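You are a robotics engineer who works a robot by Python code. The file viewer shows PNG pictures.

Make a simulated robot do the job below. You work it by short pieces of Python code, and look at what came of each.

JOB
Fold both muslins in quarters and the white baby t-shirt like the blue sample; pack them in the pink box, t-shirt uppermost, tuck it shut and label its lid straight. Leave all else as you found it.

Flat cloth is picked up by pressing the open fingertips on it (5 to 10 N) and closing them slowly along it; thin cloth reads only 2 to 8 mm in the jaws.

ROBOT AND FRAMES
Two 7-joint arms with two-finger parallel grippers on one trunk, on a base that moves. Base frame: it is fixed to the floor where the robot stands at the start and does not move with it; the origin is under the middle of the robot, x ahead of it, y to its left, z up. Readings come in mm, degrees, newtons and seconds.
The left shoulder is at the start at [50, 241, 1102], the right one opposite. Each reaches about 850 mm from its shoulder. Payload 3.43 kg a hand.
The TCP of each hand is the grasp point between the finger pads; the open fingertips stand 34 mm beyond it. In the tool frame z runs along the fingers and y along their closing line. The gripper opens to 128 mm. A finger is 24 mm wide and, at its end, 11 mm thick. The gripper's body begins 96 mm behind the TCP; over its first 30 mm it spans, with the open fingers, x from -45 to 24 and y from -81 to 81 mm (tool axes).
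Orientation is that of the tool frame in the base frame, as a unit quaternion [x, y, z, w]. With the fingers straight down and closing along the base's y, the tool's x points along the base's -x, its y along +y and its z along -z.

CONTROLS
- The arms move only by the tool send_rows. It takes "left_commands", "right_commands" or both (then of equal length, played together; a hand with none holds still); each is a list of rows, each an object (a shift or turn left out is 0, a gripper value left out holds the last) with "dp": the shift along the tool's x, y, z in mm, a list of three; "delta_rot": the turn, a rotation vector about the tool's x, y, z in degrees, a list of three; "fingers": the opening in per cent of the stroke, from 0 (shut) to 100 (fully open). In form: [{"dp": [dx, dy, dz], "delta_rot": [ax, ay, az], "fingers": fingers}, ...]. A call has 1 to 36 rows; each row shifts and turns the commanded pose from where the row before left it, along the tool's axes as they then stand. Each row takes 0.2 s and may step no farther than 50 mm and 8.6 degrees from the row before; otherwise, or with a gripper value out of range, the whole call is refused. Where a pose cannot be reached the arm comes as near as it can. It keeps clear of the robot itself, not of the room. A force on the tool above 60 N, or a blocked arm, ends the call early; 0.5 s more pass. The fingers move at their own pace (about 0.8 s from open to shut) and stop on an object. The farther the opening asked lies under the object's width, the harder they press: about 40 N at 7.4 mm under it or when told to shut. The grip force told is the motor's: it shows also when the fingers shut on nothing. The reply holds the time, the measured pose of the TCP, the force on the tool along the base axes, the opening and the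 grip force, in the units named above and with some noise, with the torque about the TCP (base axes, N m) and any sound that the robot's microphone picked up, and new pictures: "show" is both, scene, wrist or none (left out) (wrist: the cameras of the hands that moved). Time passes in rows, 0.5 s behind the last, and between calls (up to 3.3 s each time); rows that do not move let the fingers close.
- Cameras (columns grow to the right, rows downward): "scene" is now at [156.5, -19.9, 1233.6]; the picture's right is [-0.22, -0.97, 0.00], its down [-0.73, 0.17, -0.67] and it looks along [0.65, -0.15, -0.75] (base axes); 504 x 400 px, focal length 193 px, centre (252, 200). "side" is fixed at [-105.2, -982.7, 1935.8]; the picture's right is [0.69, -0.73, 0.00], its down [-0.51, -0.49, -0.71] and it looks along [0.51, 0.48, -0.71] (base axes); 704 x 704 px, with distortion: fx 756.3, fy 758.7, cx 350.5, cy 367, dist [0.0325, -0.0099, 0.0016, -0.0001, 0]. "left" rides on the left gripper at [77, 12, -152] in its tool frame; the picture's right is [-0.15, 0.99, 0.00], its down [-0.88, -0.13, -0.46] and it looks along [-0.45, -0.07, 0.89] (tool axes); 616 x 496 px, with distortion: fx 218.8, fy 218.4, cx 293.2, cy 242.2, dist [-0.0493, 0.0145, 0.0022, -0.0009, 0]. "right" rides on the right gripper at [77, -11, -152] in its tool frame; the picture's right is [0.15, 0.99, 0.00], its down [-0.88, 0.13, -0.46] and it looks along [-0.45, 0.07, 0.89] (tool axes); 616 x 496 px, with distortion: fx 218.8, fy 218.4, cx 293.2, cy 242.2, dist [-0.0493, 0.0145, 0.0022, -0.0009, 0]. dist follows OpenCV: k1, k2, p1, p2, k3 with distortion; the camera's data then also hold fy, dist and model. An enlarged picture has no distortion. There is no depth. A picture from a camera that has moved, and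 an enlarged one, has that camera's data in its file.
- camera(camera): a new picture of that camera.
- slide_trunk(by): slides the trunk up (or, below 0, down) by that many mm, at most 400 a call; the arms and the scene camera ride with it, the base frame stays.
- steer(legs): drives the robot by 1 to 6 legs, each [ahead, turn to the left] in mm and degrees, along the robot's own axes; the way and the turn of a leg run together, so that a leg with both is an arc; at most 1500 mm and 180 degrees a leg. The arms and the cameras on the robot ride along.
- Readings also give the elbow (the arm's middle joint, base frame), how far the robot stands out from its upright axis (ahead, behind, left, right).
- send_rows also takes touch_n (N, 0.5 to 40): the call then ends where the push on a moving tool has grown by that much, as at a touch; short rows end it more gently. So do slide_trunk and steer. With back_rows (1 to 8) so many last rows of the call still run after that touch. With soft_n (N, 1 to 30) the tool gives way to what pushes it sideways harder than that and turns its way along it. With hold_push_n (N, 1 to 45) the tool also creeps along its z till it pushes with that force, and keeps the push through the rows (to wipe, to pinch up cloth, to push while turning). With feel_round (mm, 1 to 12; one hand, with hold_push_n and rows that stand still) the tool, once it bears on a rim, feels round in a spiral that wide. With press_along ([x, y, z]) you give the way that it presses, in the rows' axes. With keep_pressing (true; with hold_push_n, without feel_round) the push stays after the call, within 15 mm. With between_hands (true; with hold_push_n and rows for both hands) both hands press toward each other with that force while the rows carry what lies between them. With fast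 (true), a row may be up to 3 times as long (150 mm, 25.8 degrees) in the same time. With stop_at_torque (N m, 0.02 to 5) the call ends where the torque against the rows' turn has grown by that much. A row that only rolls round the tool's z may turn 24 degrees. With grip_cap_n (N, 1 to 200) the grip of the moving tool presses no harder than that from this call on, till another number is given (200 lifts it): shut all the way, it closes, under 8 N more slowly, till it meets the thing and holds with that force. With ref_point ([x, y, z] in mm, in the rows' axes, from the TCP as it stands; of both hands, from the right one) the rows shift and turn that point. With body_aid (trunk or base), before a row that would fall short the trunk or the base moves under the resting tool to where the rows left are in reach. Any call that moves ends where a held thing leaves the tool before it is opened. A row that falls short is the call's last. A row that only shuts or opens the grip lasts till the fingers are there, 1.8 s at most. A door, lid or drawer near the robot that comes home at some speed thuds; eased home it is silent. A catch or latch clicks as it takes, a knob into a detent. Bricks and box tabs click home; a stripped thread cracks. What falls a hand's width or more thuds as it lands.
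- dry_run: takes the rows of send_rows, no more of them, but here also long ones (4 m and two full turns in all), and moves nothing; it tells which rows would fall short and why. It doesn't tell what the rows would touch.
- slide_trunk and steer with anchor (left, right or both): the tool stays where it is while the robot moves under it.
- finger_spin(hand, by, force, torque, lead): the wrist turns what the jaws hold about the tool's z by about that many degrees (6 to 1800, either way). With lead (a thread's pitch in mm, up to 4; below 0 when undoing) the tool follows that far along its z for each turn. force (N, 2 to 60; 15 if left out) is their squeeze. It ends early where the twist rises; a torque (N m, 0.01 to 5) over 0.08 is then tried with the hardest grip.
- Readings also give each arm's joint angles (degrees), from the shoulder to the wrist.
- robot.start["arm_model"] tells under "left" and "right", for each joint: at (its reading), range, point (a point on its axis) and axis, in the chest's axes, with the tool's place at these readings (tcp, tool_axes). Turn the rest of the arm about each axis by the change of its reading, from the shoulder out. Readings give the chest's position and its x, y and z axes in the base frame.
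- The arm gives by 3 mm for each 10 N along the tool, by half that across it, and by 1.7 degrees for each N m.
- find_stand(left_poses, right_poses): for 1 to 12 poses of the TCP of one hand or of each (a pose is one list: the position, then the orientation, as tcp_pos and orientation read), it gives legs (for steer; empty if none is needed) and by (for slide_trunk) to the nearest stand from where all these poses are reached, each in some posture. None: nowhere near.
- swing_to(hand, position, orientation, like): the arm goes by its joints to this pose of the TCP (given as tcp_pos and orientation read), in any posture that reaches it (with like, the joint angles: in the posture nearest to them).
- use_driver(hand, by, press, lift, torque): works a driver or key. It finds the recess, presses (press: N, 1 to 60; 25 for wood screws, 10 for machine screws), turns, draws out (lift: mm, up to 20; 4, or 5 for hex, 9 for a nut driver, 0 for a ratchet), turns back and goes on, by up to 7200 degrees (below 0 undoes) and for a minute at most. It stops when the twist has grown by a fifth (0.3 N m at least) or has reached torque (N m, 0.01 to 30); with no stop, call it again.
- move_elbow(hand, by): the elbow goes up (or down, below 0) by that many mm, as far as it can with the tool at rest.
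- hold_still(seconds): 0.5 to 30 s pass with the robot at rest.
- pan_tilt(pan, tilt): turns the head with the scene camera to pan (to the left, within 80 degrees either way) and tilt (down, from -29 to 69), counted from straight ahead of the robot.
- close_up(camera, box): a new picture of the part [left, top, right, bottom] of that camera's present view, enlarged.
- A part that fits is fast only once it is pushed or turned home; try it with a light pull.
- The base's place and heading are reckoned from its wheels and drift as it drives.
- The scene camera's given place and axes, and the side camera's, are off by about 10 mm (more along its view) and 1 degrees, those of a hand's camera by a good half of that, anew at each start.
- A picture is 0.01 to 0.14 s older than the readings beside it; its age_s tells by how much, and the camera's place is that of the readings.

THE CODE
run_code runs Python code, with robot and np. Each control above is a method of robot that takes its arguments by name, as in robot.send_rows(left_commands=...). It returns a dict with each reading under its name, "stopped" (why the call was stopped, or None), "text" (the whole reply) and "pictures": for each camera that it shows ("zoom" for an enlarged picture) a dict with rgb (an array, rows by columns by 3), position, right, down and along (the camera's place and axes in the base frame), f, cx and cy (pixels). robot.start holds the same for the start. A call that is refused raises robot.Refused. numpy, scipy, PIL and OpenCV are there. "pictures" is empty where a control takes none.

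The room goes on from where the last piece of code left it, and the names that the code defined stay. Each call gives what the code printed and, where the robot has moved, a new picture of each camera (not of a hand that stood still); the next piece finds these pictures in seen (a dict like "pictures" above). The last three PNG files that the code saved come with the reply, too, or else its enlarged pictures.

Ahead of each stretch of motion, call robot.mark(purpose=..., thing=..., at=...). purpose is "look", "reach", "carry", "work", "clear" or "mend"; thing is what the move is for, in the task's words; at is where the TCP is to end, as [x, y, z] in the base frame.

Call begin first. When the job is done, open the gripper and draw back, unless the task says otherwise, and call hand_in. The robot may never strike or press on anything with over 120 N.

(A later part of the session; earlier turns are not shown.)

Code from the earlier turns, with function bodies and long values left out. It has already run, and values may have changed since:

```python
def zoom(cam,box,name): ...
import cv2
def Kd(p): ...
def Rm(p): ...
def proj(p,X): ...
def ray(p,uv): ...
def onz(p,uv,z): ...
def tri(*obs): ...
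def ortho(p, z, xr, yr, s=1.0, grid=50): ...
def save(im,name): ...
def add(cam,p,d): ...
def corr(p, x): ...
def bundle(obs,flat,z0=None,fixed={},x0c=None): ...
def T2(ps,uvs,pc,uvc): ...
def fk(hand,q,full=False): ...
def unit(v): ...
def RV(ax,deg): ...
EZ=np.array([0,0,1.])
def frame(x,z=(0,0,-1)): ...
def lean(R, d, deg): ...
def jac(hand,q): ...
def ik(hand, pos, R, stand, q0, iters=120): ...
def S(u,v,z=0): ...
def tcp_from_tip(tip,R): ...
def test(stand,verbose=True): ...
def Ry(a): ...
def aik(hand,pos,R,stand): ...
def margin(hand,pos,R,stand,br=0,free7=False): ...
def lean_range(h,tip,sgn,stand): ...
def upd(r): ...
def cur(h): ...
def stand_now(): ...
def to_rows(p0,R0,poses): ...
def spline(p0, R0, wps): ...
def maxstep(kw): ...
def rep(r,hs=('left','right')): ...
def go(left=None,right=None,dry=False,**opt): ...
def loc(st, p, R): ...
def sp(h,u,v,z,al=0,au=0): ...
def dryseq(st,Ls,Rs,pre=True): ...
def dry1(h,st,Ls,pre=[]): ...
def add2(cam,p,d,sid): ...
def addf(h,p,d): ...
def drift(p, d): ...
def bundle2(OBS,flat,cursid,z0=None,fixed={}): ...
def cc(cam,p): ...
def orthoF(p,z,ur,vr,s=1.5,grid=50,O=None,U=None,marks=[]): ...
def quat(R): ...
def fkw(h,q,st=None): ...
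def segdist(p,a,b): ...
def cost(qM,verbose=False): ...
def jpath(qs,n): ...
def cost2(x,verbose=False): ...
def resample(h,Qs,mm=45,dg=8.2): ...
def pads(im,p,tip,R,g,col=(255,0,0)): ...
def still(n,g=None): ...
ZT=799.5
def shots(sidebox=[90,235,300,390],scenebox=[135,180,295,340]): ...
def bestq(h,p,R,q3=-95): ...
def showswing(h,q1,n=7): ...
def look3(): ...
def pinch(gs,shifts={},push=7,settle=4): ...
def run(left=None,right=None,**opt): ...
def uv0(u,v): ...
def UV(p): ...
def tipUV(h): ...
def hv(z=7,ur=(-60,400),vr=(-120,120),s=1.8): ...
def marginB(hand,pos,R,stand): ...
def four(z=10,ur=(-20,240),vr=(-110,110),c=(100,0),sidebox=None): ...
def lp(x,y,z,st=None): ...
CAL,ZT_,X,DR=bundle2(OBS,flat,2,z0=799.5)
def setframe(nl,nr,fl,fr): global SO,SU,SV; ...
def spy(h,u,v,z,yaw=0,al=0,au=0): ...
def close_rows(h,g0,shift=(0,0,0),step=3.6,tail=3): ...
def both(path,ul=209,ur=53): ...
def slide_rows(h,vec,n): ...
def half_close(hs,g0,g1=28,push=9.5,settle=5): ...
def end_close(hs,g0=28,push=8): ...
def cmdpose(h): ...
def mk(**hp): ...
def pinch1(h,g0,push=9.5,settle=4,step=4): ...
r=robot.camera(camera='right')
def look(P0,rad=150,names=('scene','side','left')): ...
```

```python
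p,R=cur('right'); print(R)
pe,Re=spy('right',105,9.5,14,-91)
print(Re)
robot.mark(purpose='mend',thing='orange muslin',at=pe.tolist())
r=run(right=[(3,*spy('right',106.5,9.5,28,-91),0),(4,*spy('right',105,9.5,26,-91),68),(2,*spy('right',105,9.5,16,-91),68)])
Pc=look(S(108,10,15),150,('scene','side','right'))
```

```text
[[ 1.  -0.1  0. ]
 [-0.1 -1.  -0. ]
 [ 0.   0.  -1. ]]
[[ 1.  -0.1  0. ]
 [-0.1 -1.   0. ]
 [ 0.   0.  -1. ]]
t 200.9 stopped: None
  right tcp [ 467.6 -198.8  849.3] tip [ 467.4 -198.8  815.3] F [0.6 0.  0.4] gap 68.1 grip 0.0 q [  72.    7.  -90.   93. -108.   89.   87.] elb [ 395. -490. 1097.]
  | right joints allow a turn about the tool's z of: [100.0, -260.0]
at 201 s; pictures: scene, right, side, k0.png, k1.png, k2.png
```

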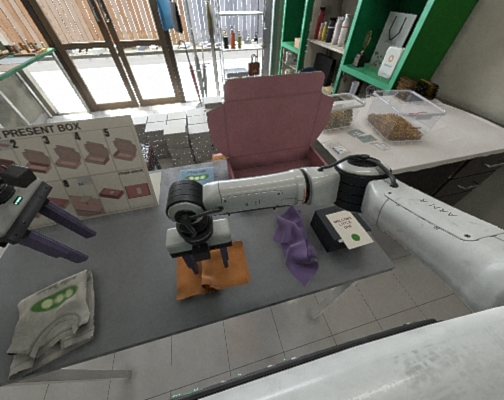

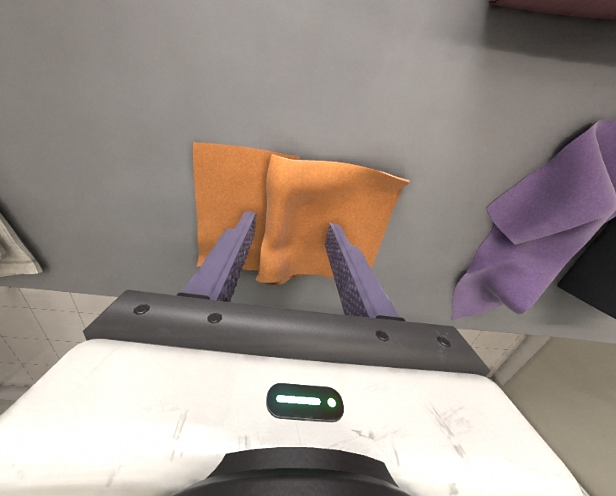

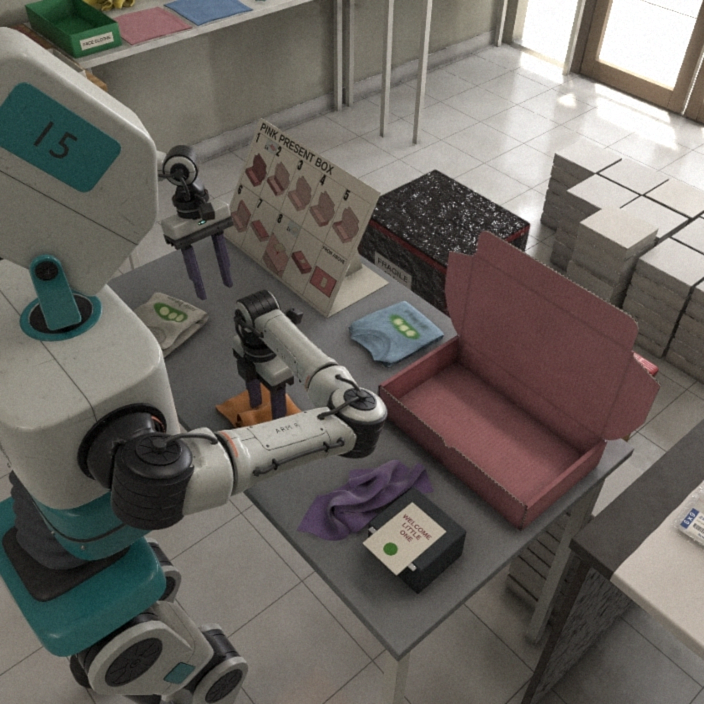

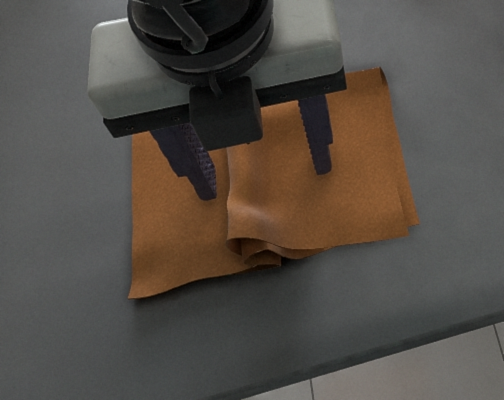

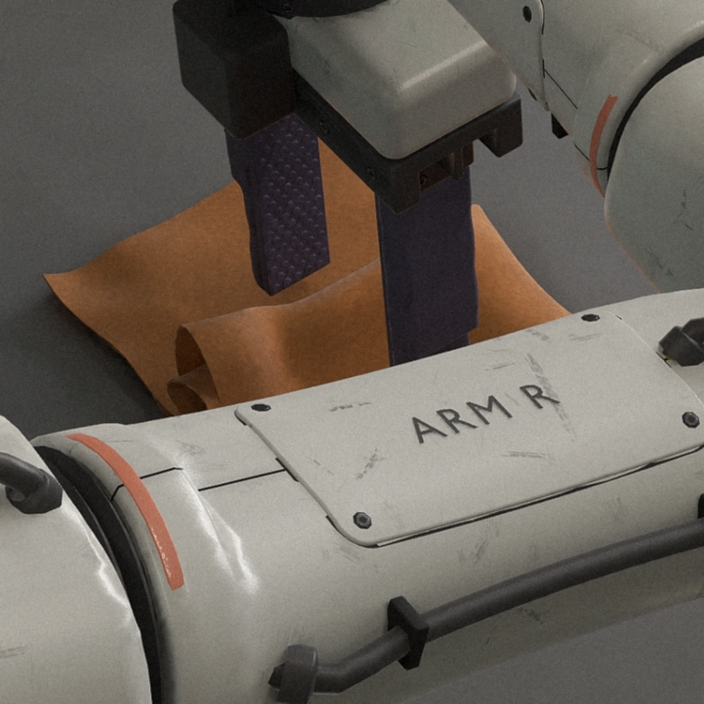

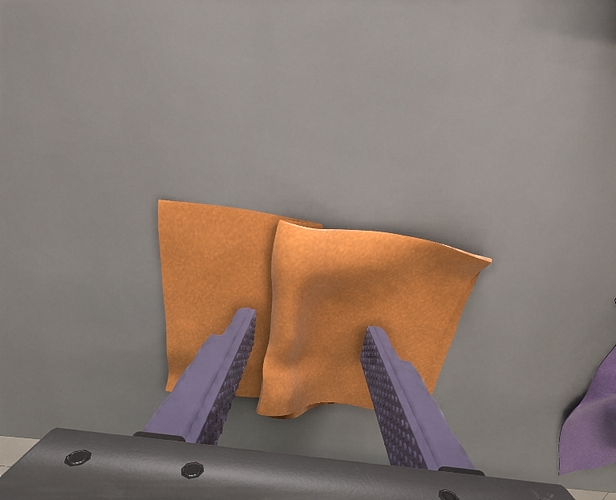

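```python
P=four(6,(10,210),(-130,150))
```

```text
at 201 s; pictures: k1.png, k2.png, o1.png
```

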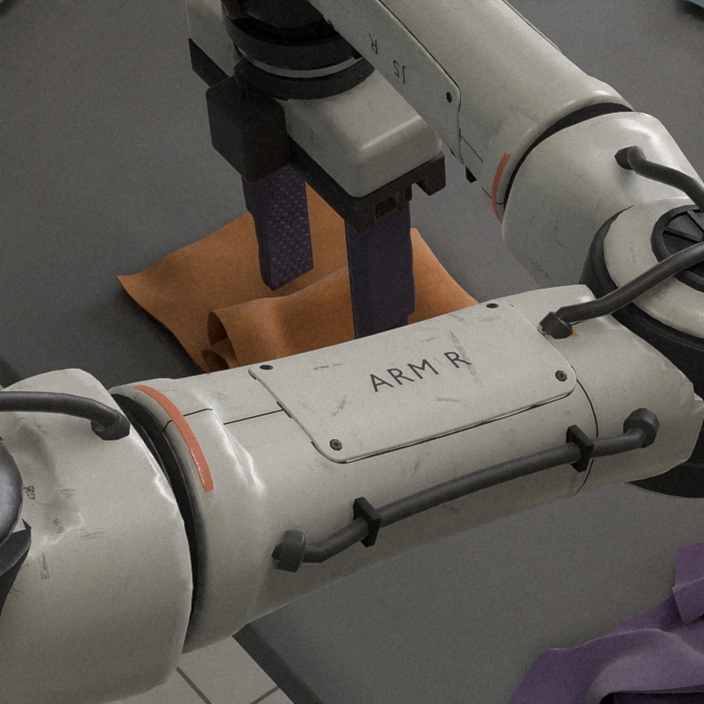

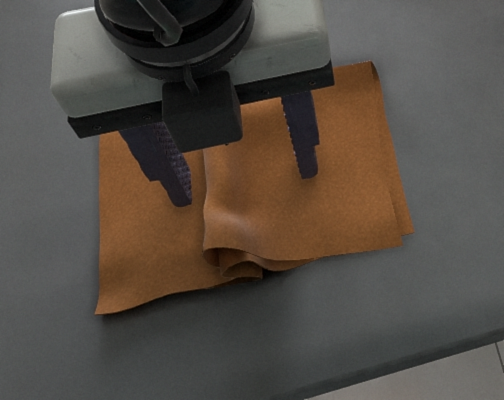

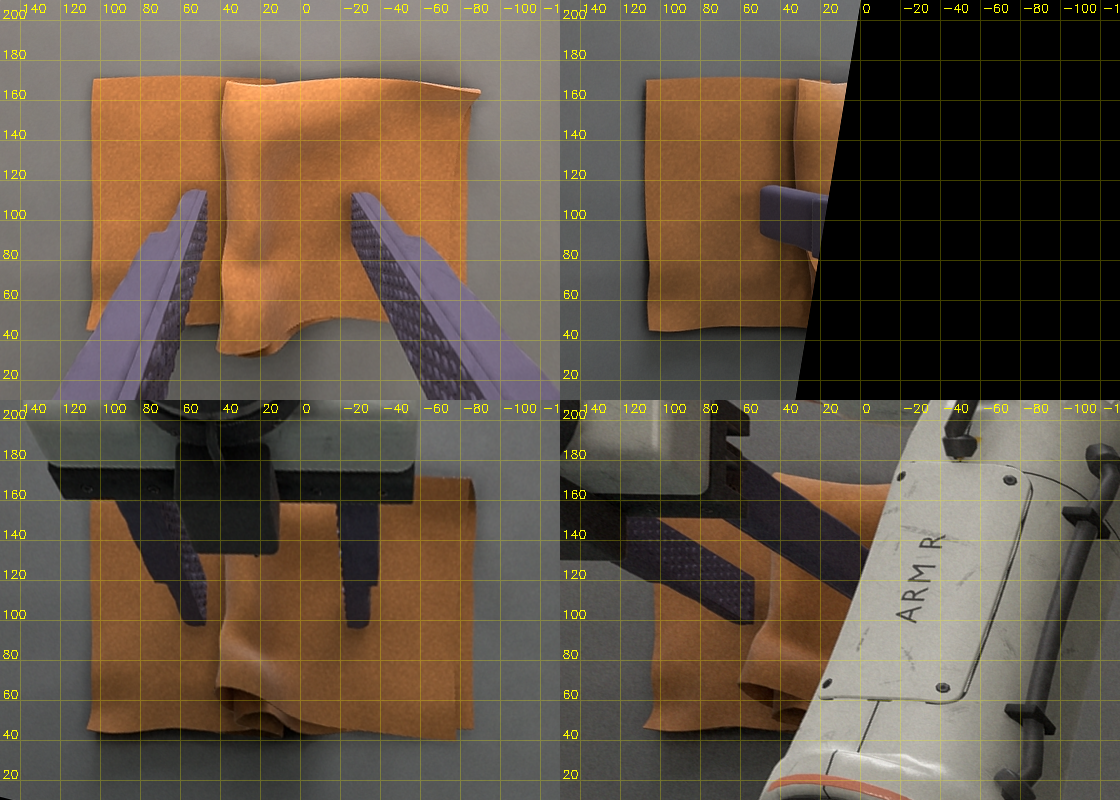

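```python
robot.mark(purpose='mend',thing='orange muslin',at=spy('right',105,9.5,3,-91)[0].tolist())
r=run(right=[(2,*spy('right',105,9.5,5,-91),68)])
rows=still(3)+[{'dp':[0.01,0,0],'delta_rot':[0,0,0],'fingers':float(g/1.28)} for g in np.linspace(74,128,10)]+still(2)
r=upd(robot.send_rows(right_commands=rows,hold_push_n=7)); rep(r,['right'])
P=four(4,(10,210),(-130,150))
```

```text
t 201.8 stopped: None
  right tcp [ 466.4 -199.8  839.2] tip [ 466.5 -199.8  805.2] F [-1.  -0.6  0.7] gap 68.1 grip 0.0 q [  71.    7.  -91.   93. -109.   88.   87.] elb [ 394. -491. 1092.]
  | right joints allow a turn about the tool's z of: [100.0, -260.0]
t 205.1 stopped: None
  right tcp [ 467.  -199.2  836.2] tip [ 467.  -199.2  802.2] F [0.1 0.  6.5] gap 127.4 grip 0.1 q [  71.    7.  -91.   92. -109.   88.   86.] elb [ 393. -490. 1091.]
  | right joints allow a turn about the tool's z of: [100.0, -260.0]
at 205 s; pictures: scene, right, side, k1.png, k2.png, o1.png
```

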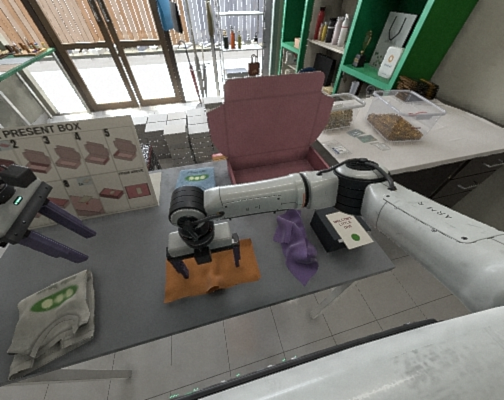

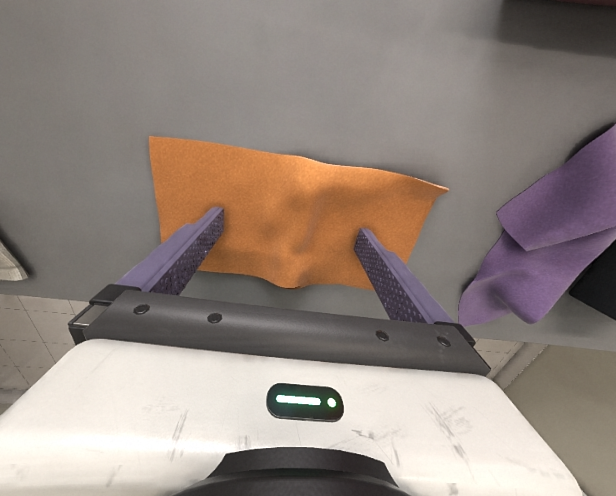

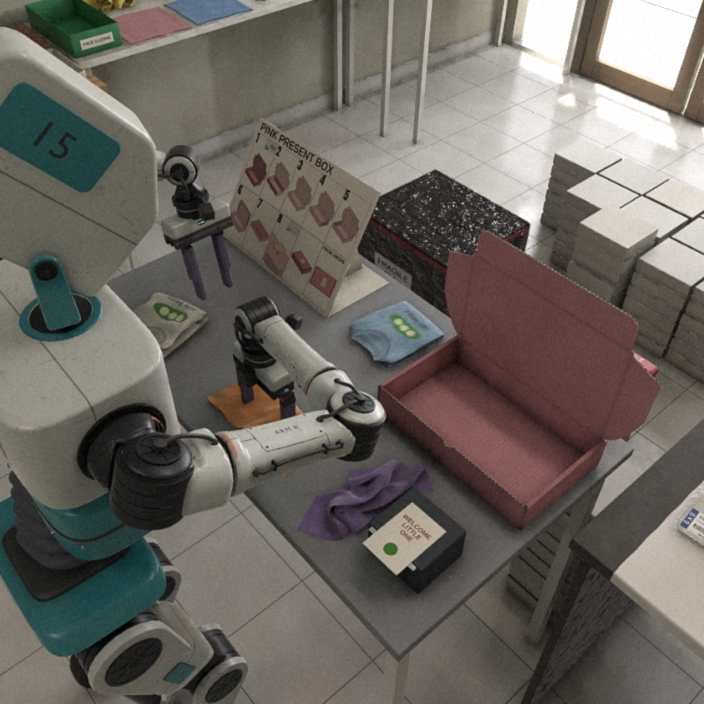

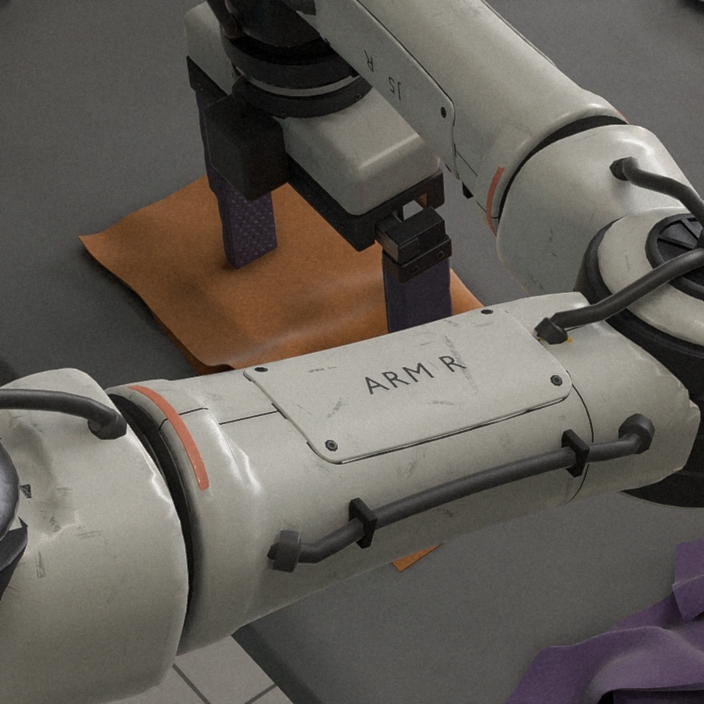

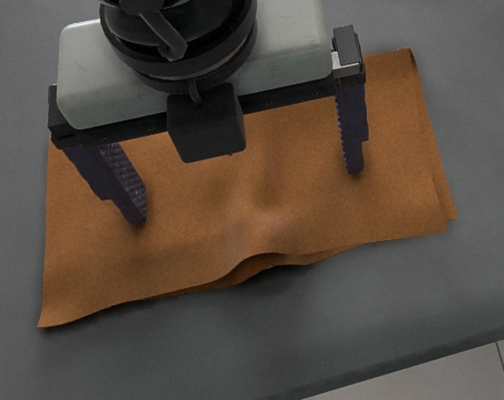

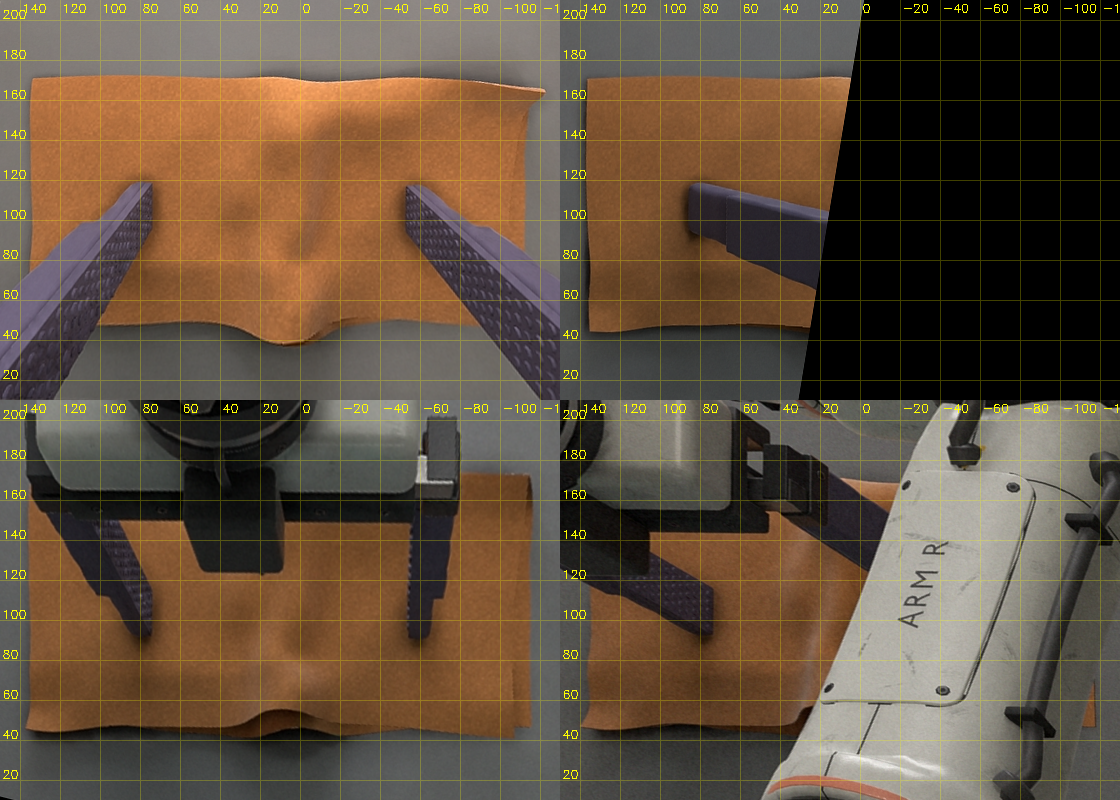

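```python
BC=np.array([732.,-523,0]); BH=-5.2
BU=RV(EZ,BH)@np.array([1.,0,0]); BV=np.cross(EZ,BU)
def B(u,v,z=0): return BC+u*BU+v*BV+EZ*(ZT+z)
def bp(h,u,v,z,yaw=0,al=0,au=0):
    R=lean(lean(RV(EZ,yaw)@frame(-BV if h=='left' else BV),BV,al),BU,au); return tcp_from_tip(B(u,v,z),R),R
st0=stand_now(); print(st0)
for name,st in [('now',st0),('+30',(113,-195,-6.3,1192)),('+30 low',(113,-195,-6.3,1120)),('turn+10',(83,-192,4,1192)),('turn+10,low',(83,-192,4,1120)),('-480',(180,-480,-5,1192))]:
    out=[]
    for au in (0,-10,-20):
        o=[]
        for (v,z,al) in [(230,190,0),(150,110,0),(90,40,-10),(-30,15,-30)]:
            p,R=bp('right',0,v,z,-90,al,au)
            r=aik('right',p,R,st)
            o.append((round(marginB('right',p,R,st)), None if r is None else round(r[0][0,0,3])))
        out.append(o)
    print(name); [print('   ',o) for o in out]
```

```text
(82.9, -191.8, -6.3, 1192.6)
now
    [(-99, None), (-99, None), (-99, None), (-99, None)]
    [(-99, None), (26, 32), (34, 36), (-99, None)]
    [(24, 46), (38, 58), (50, 59), (22, 24)]
+30
    [(-99, None), (-99, None), (19, 21), (-99, None)]
    [(20, 36), (35, 51), (47, 54), (11, 13)]
    [(30, 60), (42, 70), (55, 71), (44, 46)]
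+30 low
    [(-99, None), (-99, None), (26, 28), (-99, None)]
    [(14, 24), (34, 50), (45, 57), (30, 32)]
    [(28, 54), (42, 69), (51, 74), (52, 54)]
turn+10
    [(-99, None), (29, 31), (32, 34), (-99, None)]
    [(34, 46), (41, 58), (50, 59), (24, 26)]
    [(40, 66), (45, 75), (57, 75), (48, 50)]
turn+10,low
    [(-99, None), (26, 28), (36, 39), (-99, None)]
    [(30, 38), (36, 57), (45, 62), (36, 38)]
    [(37, 61), (41, 75), (51, 78), (55, 57)]
-480
    [(-99, None), (-99, None), (13, 40), (47, 67)]
    [(-99, None), (-6, 23), (20, 60), (53, 80)]
    [(-99, None), (3, 49), (24, 73), (54, 90)]
at 205 s; pictures: none, as the robot has not moved
```

```python
z=zoom('side',[0,300,404,704],'k0.png'); q=cc('side',z); im=z['rgb'].copy()
def line(im,q,a,b,col=(255,255,0),n=20):
    P_=[np.array(a)+(np.array(b)-np.array(a))*t for t in np.linspace(0,1,n)]
    uv=proj(q,P_).astype(np.int32); cv2.polylines(im,[uv.reshape(-1,1,2)],False,col,1)
for zz,col in ((800,(255,255,0)),(700,(255,0,0))):
    for x in (100,200):
        line(im,q,lp(x,-200,zz),lp(x,200,zz),col)
    line(im,q,lp(-200,-150,zz),lp(200,-150,zz),col)
save(im,'k0.png')
p=robot.camera(camera='left')['pictures']['left']; save(p['rgb'],'k1.png')
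for name,st in [('+25,+4',(108,-194,-2,1192)),('+30,+5',(113,-194,5,1192)),('0,+10',(83,-192,10,1192)),('0,+15',(83,-192,15,1192))]:
    out=[]
    for au in (0,-6,-12):
        o=[]
        for (v,z,al) in [(230,190,0),(150,110,0),(90,40,-10),(-30,15,-30)]:
            p,R=bp('right',0,v,z,-90,al,au)
            r=aik('right',p,R,st)
            o.append((round(marginB('right',p,R,st)), None if r is None else round(r[0][0,0,3])))
        out.append(o)
    print(name); [print('   ',o) for o in out]
```

```text
+25,+4
    [(-99, None), (28, 30), (33, 35), (-99, None)]
    [(23, 32), (37, 49), (46, 51), (-99, None)]
    [(30, 50), (42, 61), (50, 63), (33, 35)]
+30,+5
    [(28, 39), (34, 53), (42, 54), (15, 17)]
    [(33, 54), (38, 65), (47, 66), (38, 40)]
    [(36, 65), (40, 74), (51, 75), (50, 52)]
0,+10
    [(27, 33), (33, 48), (43, 49), (-99, None)]
    [(33, 50), (38, 61), (47, 62), (28, 30)]
    [(36, 62), (41, 71), (52, 72), (43, 45)]
0,+15
    [(28, 47), (35, 58), (42, 58), (16, 18)]
    [(32, 60), (38, 69), (47, 69), (38, 40)]
    [(35, 70), (41, 78), (53, 78), (50, 52)]
at 205 s; pictures: k0.png, k1.png
```

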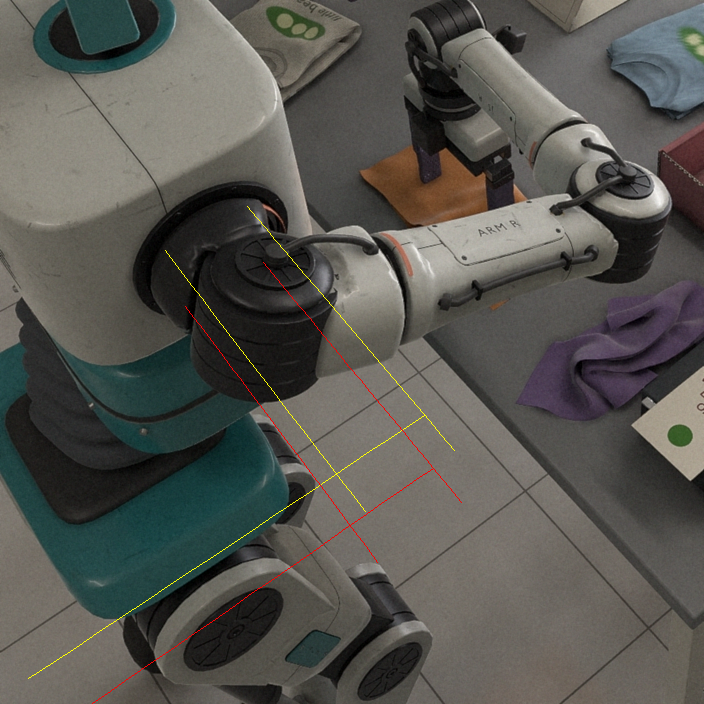

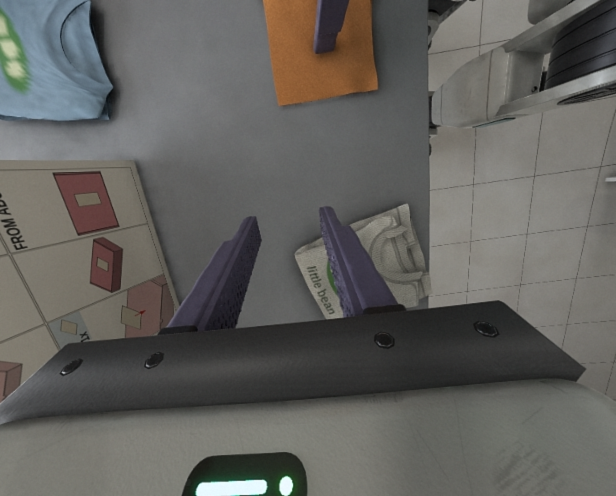

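```python
st=stand_now(); A=RV(EZ,st[2]); o=np.array([st[0],st[1],0])
for nm,uv in [('slab fr',(285,505)),('slab rear',(110,615)),('thigh1',(285,535)),('thigh2',(345,572)),('knee top',(385,590)),('knee',(428,630)),('chest low fr',(250,400)),('hip',(232,628))]:
    d=ray(q,uv); 
    c=A.T@(np.array(q['position'])-o); dd=A.T@(d[1] if isinstance(d,tuple) else d)
    print(nm,[np.round(c+dd*(y-c[1])/dd[1]) for y in (-130,-170,-210)])
```

```text
slab fr [array([  51., -130.,  771.]), array([  41., -170.,  839.]), array([  30., -210.,  908.])]
slab rear [array([-124., -130.,  780.]), array([-124., -170.,  848.]), array([-123., -210.,  916.])]
thigh1 [array([  42., -130.,  723.]), array([  32., -170.,  794.]), array([  22., -210.,  866.])]
thigh2 [array([  88., -130.,  584.]), array([  76., -170.,  664.]), array([  63., -210.,  743.])]
knee top [array([ 126., -130.,  490.]), array([ 111., -170.,  575.]), array([  96., -210.,  661.])]
knee [array([ 166., -130.,  326.]), array([ 149., -170.,  421.]), array([ 132., -210.,  516.])]
chest low fr [array([  51., -130.,  951.]), array([  41., -170., 1009.]), array([  30., -210., 1067.])]
hip [array([ -37., -130.,  627.]), array([ -42., -170.,  704.]), array([ -47., -210.,  781.])]
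at 205 s; pictures: none, as the robot has not moved
```

```python
robot.mark(purpose='reach',thing='orange muslin',at=spy('right',105,11,3,-90)[0].tolist())
r=run(right=[(2,*spy('right',105,10,17,-90.5),128),(4,*spy('right',105,11,17,-90),76),(2,*spy('right',105,11,5,-90),76)])
robot.mark(purpose='work',thing='orange muslin',at=spy('right',105,11,3,-90)[0].tolist())
r=pinch1('right',76,push=9.5,settle=3)
Pc=look(S(108,10,15),150,('scene','side','right'))
```

```text
t 207.1 stopped: None
  right tcp [ 467.  -198.2  836.6] tip [ 466.9 -198.2  802.6] F [ 0.1 -1.5  1. ] gap 75.7 grip 0.0 q [  71.    7.  -91.   92. -109.   88.   86.] elb [ 394. -489. 1091.]
  | right joints allow a turn about the tool's z of: [100.0, -260.0]
t 215.1 stopped: None
  right tcp [ 466.9 -198.   836.3] tip [ 467.1 -197.9  802.3] F [ 0.9 -0.3  8.9] gap 12.2 grip 38.0 q [  71.    7.  -91.   93. -110.   88.   86.] elb [ 393. -490. 1090.]
  | right joints allow a turn about the tool's z of: [110.0, -260.0]
at 215 s; pictures: scene, right, side, k0.png, k1.png, k2.png
```

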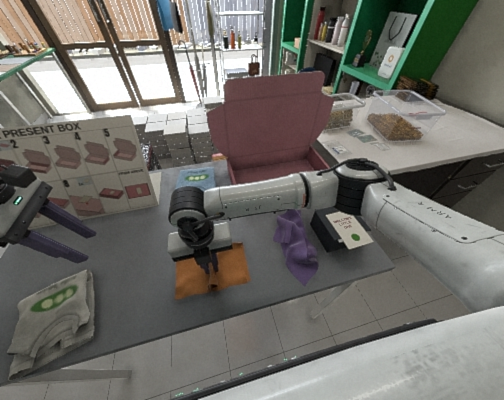

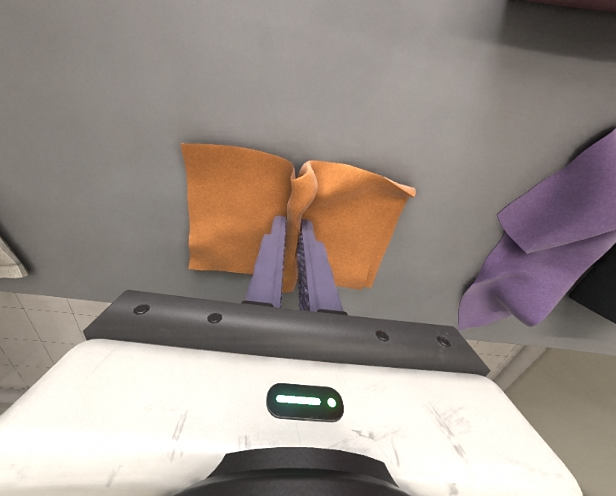

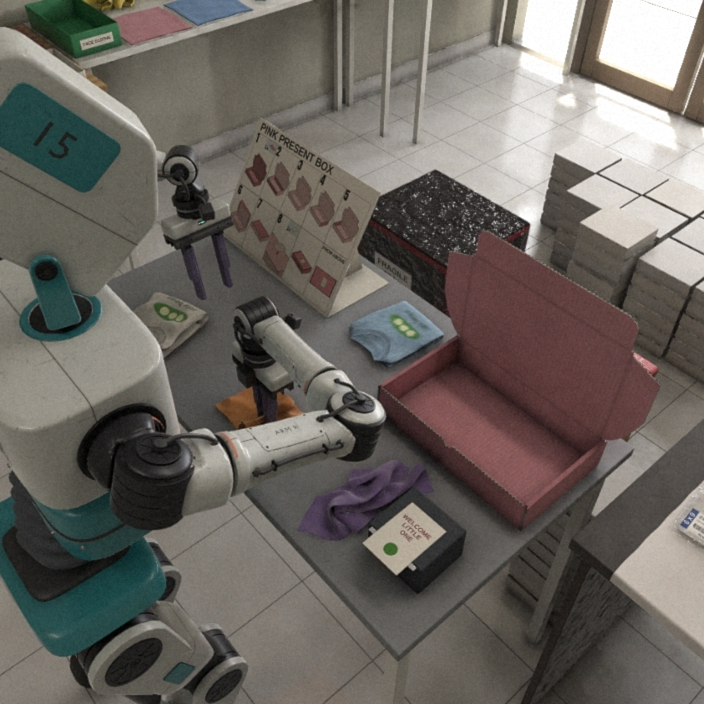

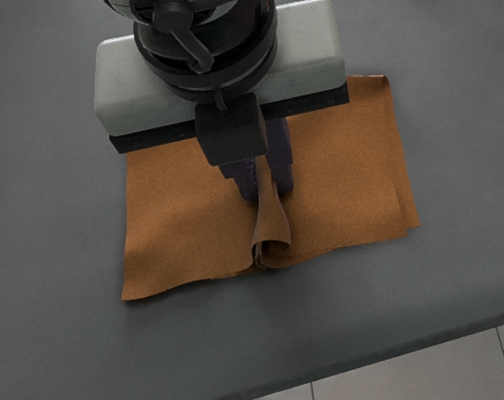

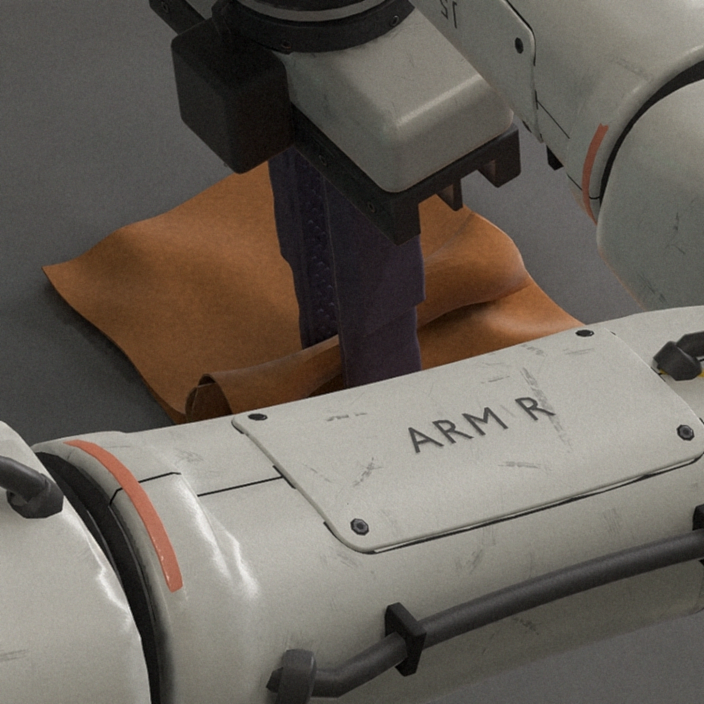

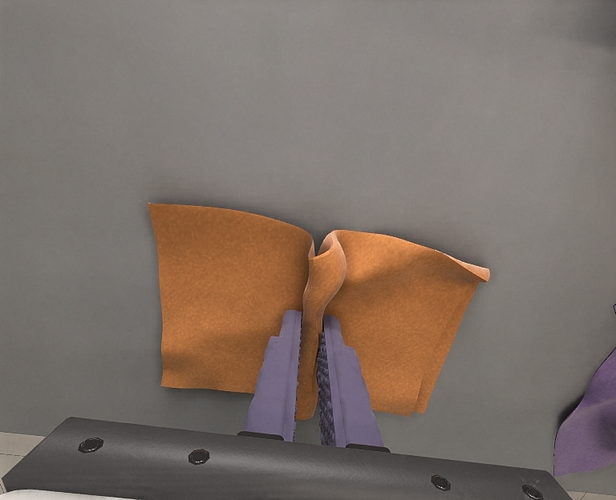

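```python
robot.mark(purpose='carry',thing='orange muslin',at=spy('right',105,11,60,-90)[0].tolist())
r=run(right=[(3,*spy('right',105,11,10,-90),0),(5,*spy('right',105,11,60,-90),0)])
Pc=look(S(108,10,30),150,('scene','side','right'))
```

```text
t 217.1 stopped: None
  right tcp [ 466.6 -198.8  892.3] tip [ 466.3 -198.9  858.3] F [ 0.4 -1.   0.3] gap 2.5 grip 40.1 q [  76.    7.  -86.   95. -104.   93.   87.] elb [ 401. -491. 1117.]
  | right joints allow a turn about the tool's z of: [90.0, -260.0]
at 217 s; pictures: scene, right, side, k0.png, k1.png, k2.png
```

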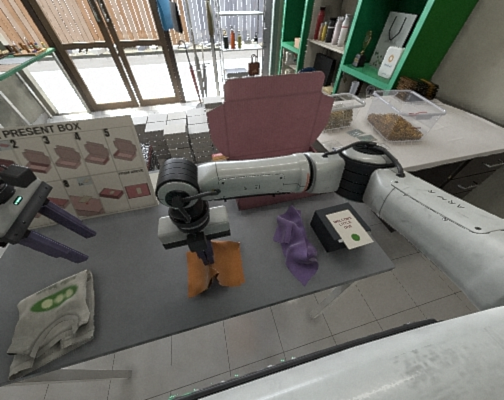

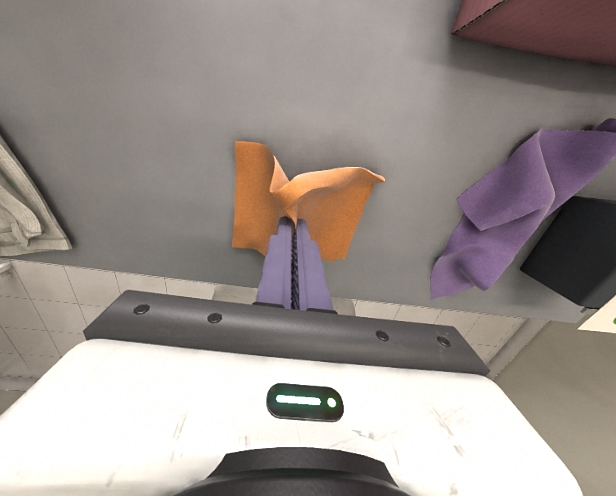

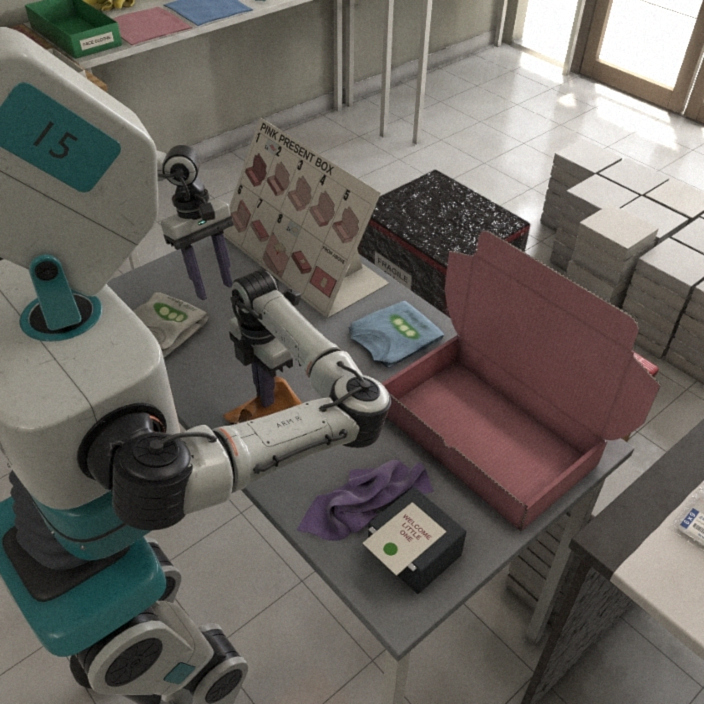

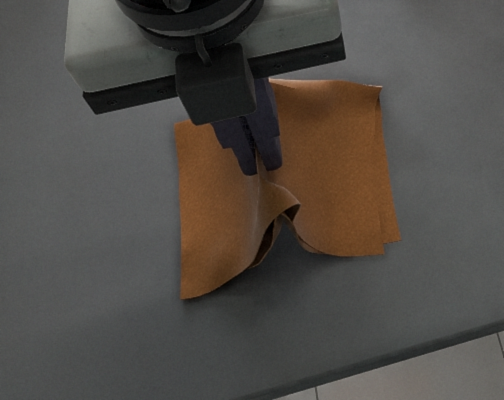

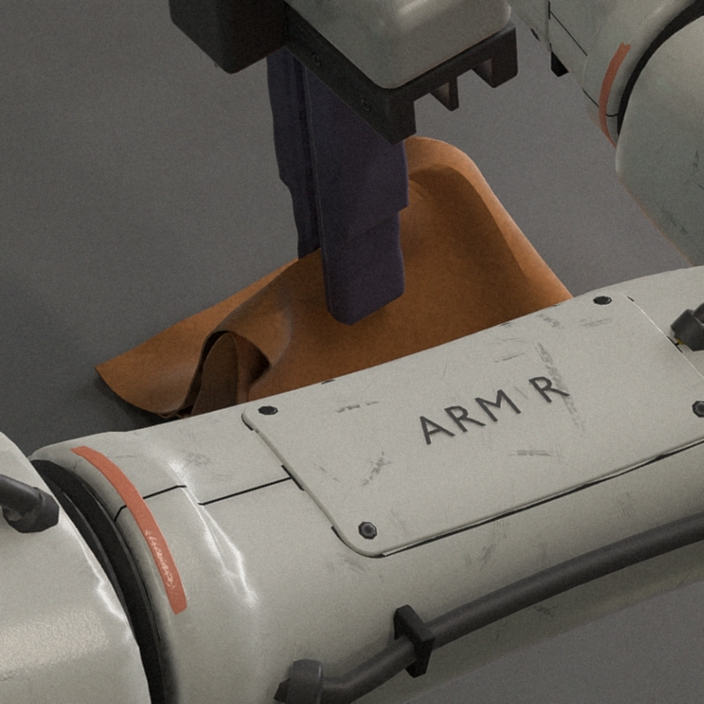

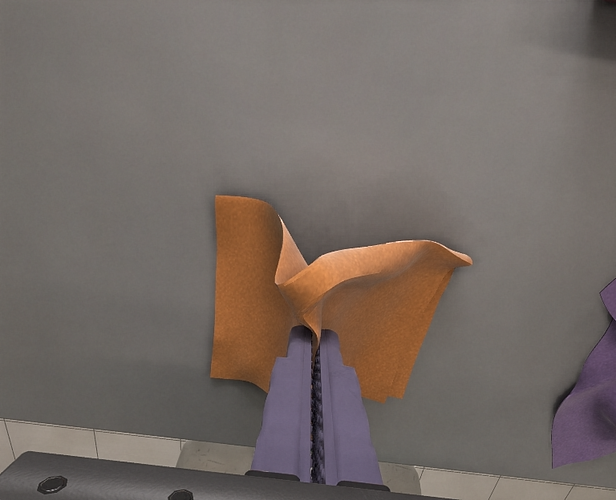

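```python
robot.mark(purpose='carry',thing='orange muslin',at=spy('right',112,11,150,-90)[0].tolist())
r=run(right=[(9,*spy('right',112,11,150,-90),0)])
Pc=look(S(112,10,110),150,('scene','side','left'))
```

```text
t 219.3 stopped: None
  right tcp [ 473.5 -198.3  982.6] tip [ 473.7 -198.2  948.6] F [ 0.6 -0.3  0.9] gap 2.5 grip 39.6 q [ 85.   7. -80.  96. -94.  99.  88.] elb [ 410. -489. 1170.]
  | right joints allow a turn about the tool's z of: [80.0, -260.0]
at 220 s; pictures: scene, right, side, k0.png, k1.png, k2.png
```

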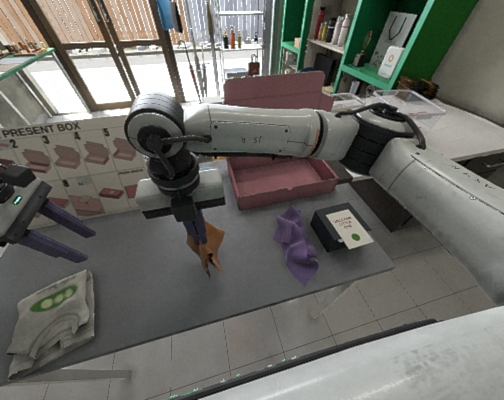

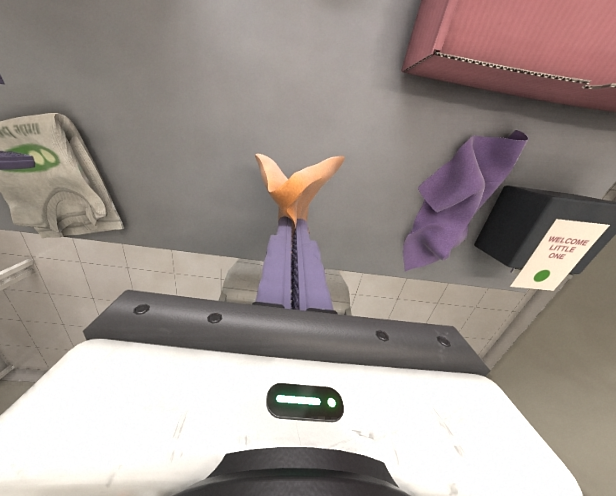

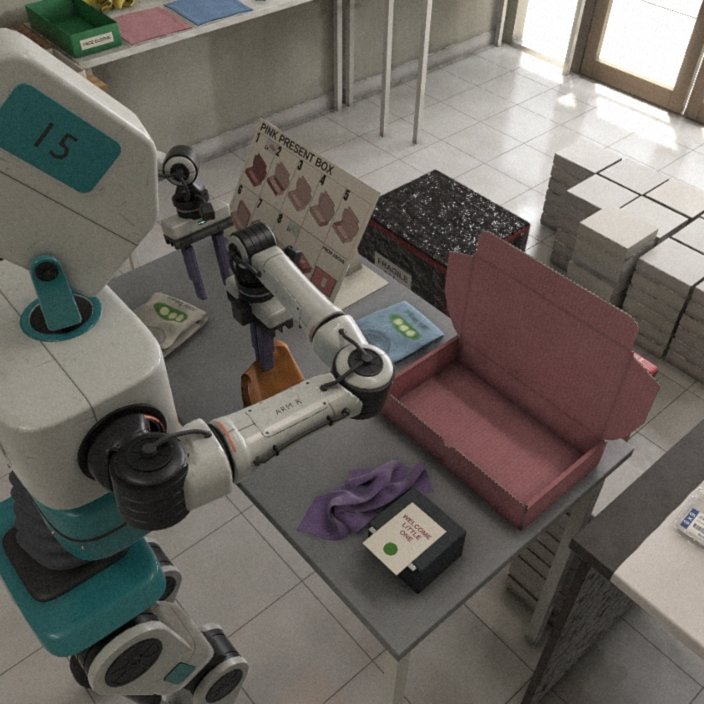

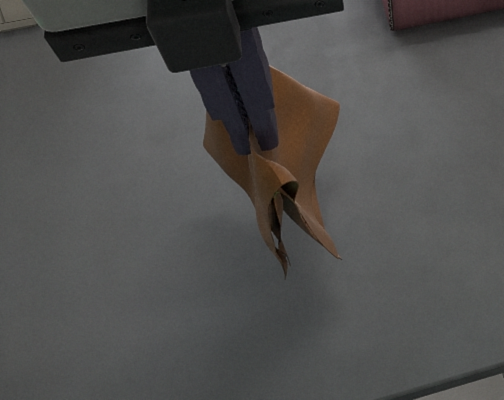

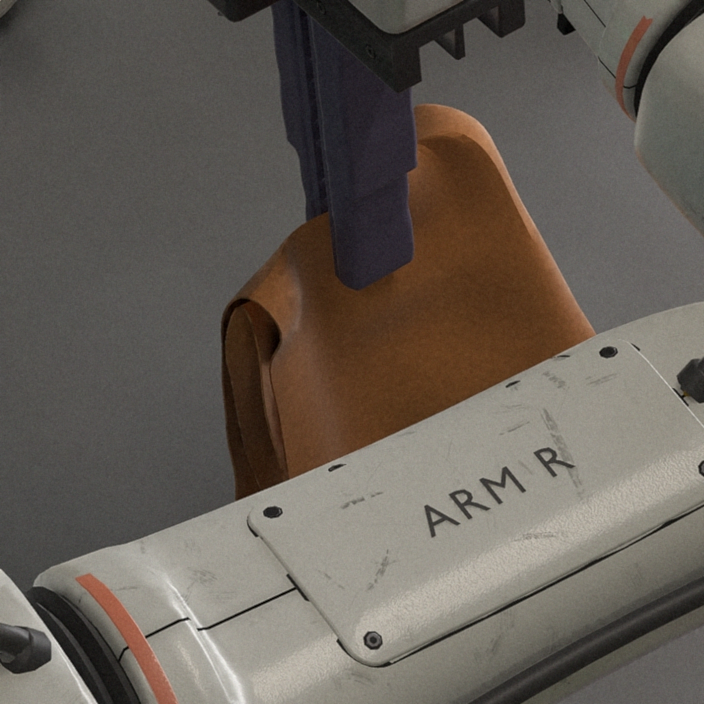

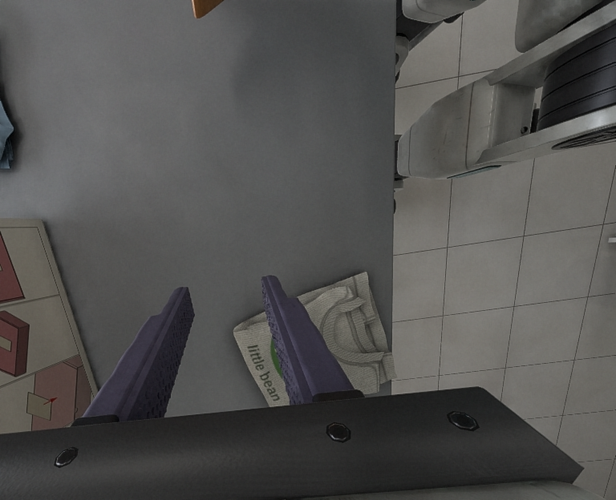

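```python
robot.mark(purpose='carry',thing='orange muslin',at=[515,-130,983])
r=upd(robot.steer(legs=[[45,10]])); rep(r); print(stand_now())
```

```text
t 221.5 stopped: None
  left tcp [552.3 139.5 961.4] tip [552.8 132.6 928.1] F [ 0.  -0.4 -0.1] gap 52.2 grip 0.1 q [ 94.  66. -95. 103. -79.  81. -54.] elb [ 287.1  334.  1200. ]
  right tcp [ 514.3 -129.5  983.3] tip [ 514.4 -129.3  949.3] F [ 0.8 -0.5  1.7] gap 2.5 grip 39.9 q [ 85.   7. -80.  96. -94.  99.  88.] elb [ 503. -427. 1170.]
(125.6, -194.8, 3.7, 1191.6)
at 222 s; pictures: scene, right, left, side
```

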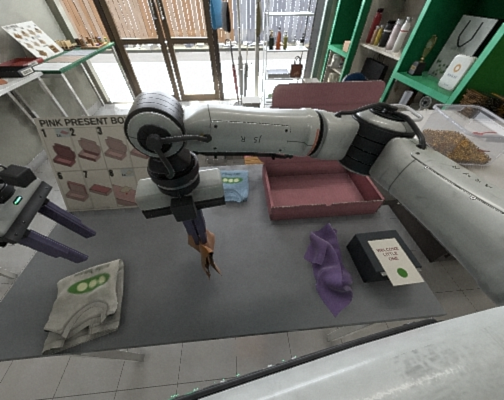

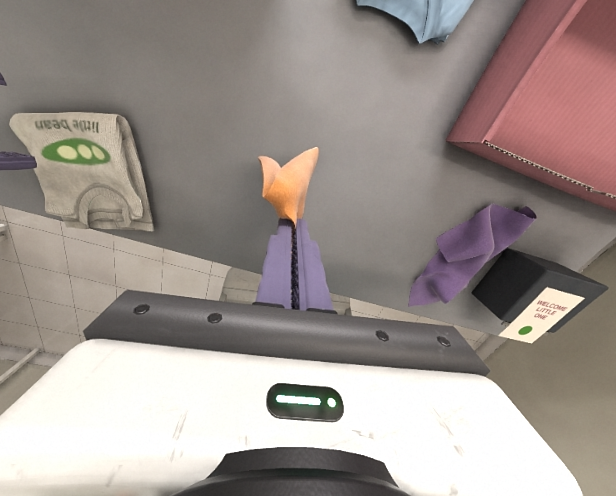

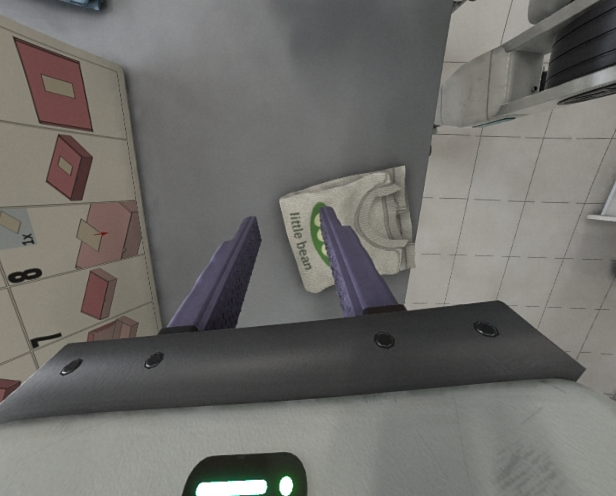

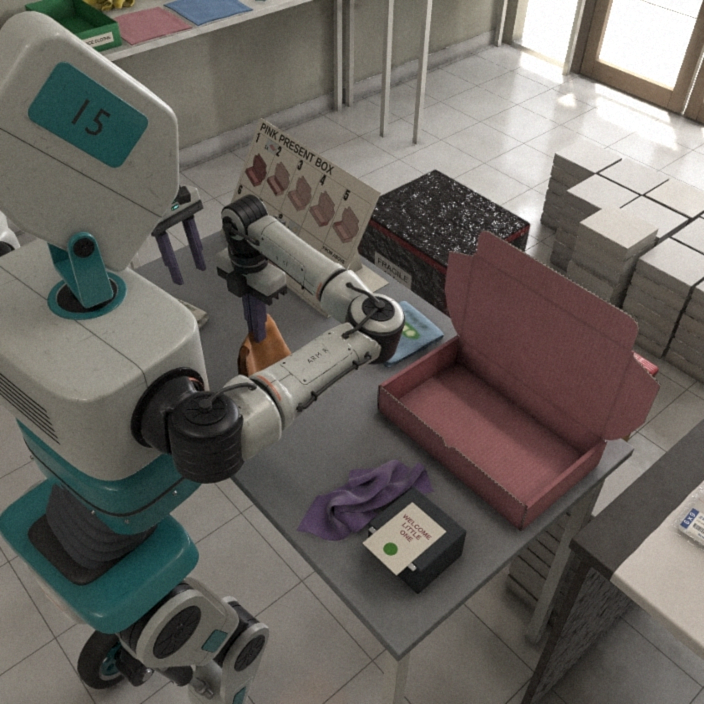

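```python
def overlay(cam,box,names,fn,extra=[]):
    z=robot.close_up(camera=cam,box=box)['pictures']['zoom']; q=cc(cam,z); im=z['rgb'].copy()
    for n in names:
        uv=proj(q,[X[n]])[0]; print(cam,n,uv.round(1))
        cv2.circle(im,(int(round(uv[0])),int(round(uv[1]))),2,(255,255,0),-1)
    for P_ in extra:
        uv=proj(q,[P_])[0]; cv2.circle(im,(int(round(uv[0])),int(round(uv[1]))),2,(0,255,255),-1)
    save(im,fn); return z
ex=[B(a,b,70) for a in (-108.5,108.5) for b in (-181,181)]
z1=overlay('scene',[250,130,400,249],['bFLb','bFLt','bFRb','bFRt'],'k0.png',ex)
z2=overlay('scene',[340,215,460,310],['lNL','lNR'],'k1.png')
z3=overlay('right',[400,80,616,360],['bFLb','bFLt','lNL','lNR'],'k2.png')
```

```text
scene bFLb [ 70.7 303.8]
scene bFLt [ 76.3 259.8]
scene bFRb [420.  280.9]
scene bFRt [455.2 237.2]
scene lNL [228.7 301.4]
scene lNR [358.4 284.1]
right bFLb [312.8 114.3]
right bFLt [381.9 115.9]
right lNL [403.7 458.8]
right lNR [464.6 471.8]
at 223 s; pictures: k0.png, k1.png, k2.png
```

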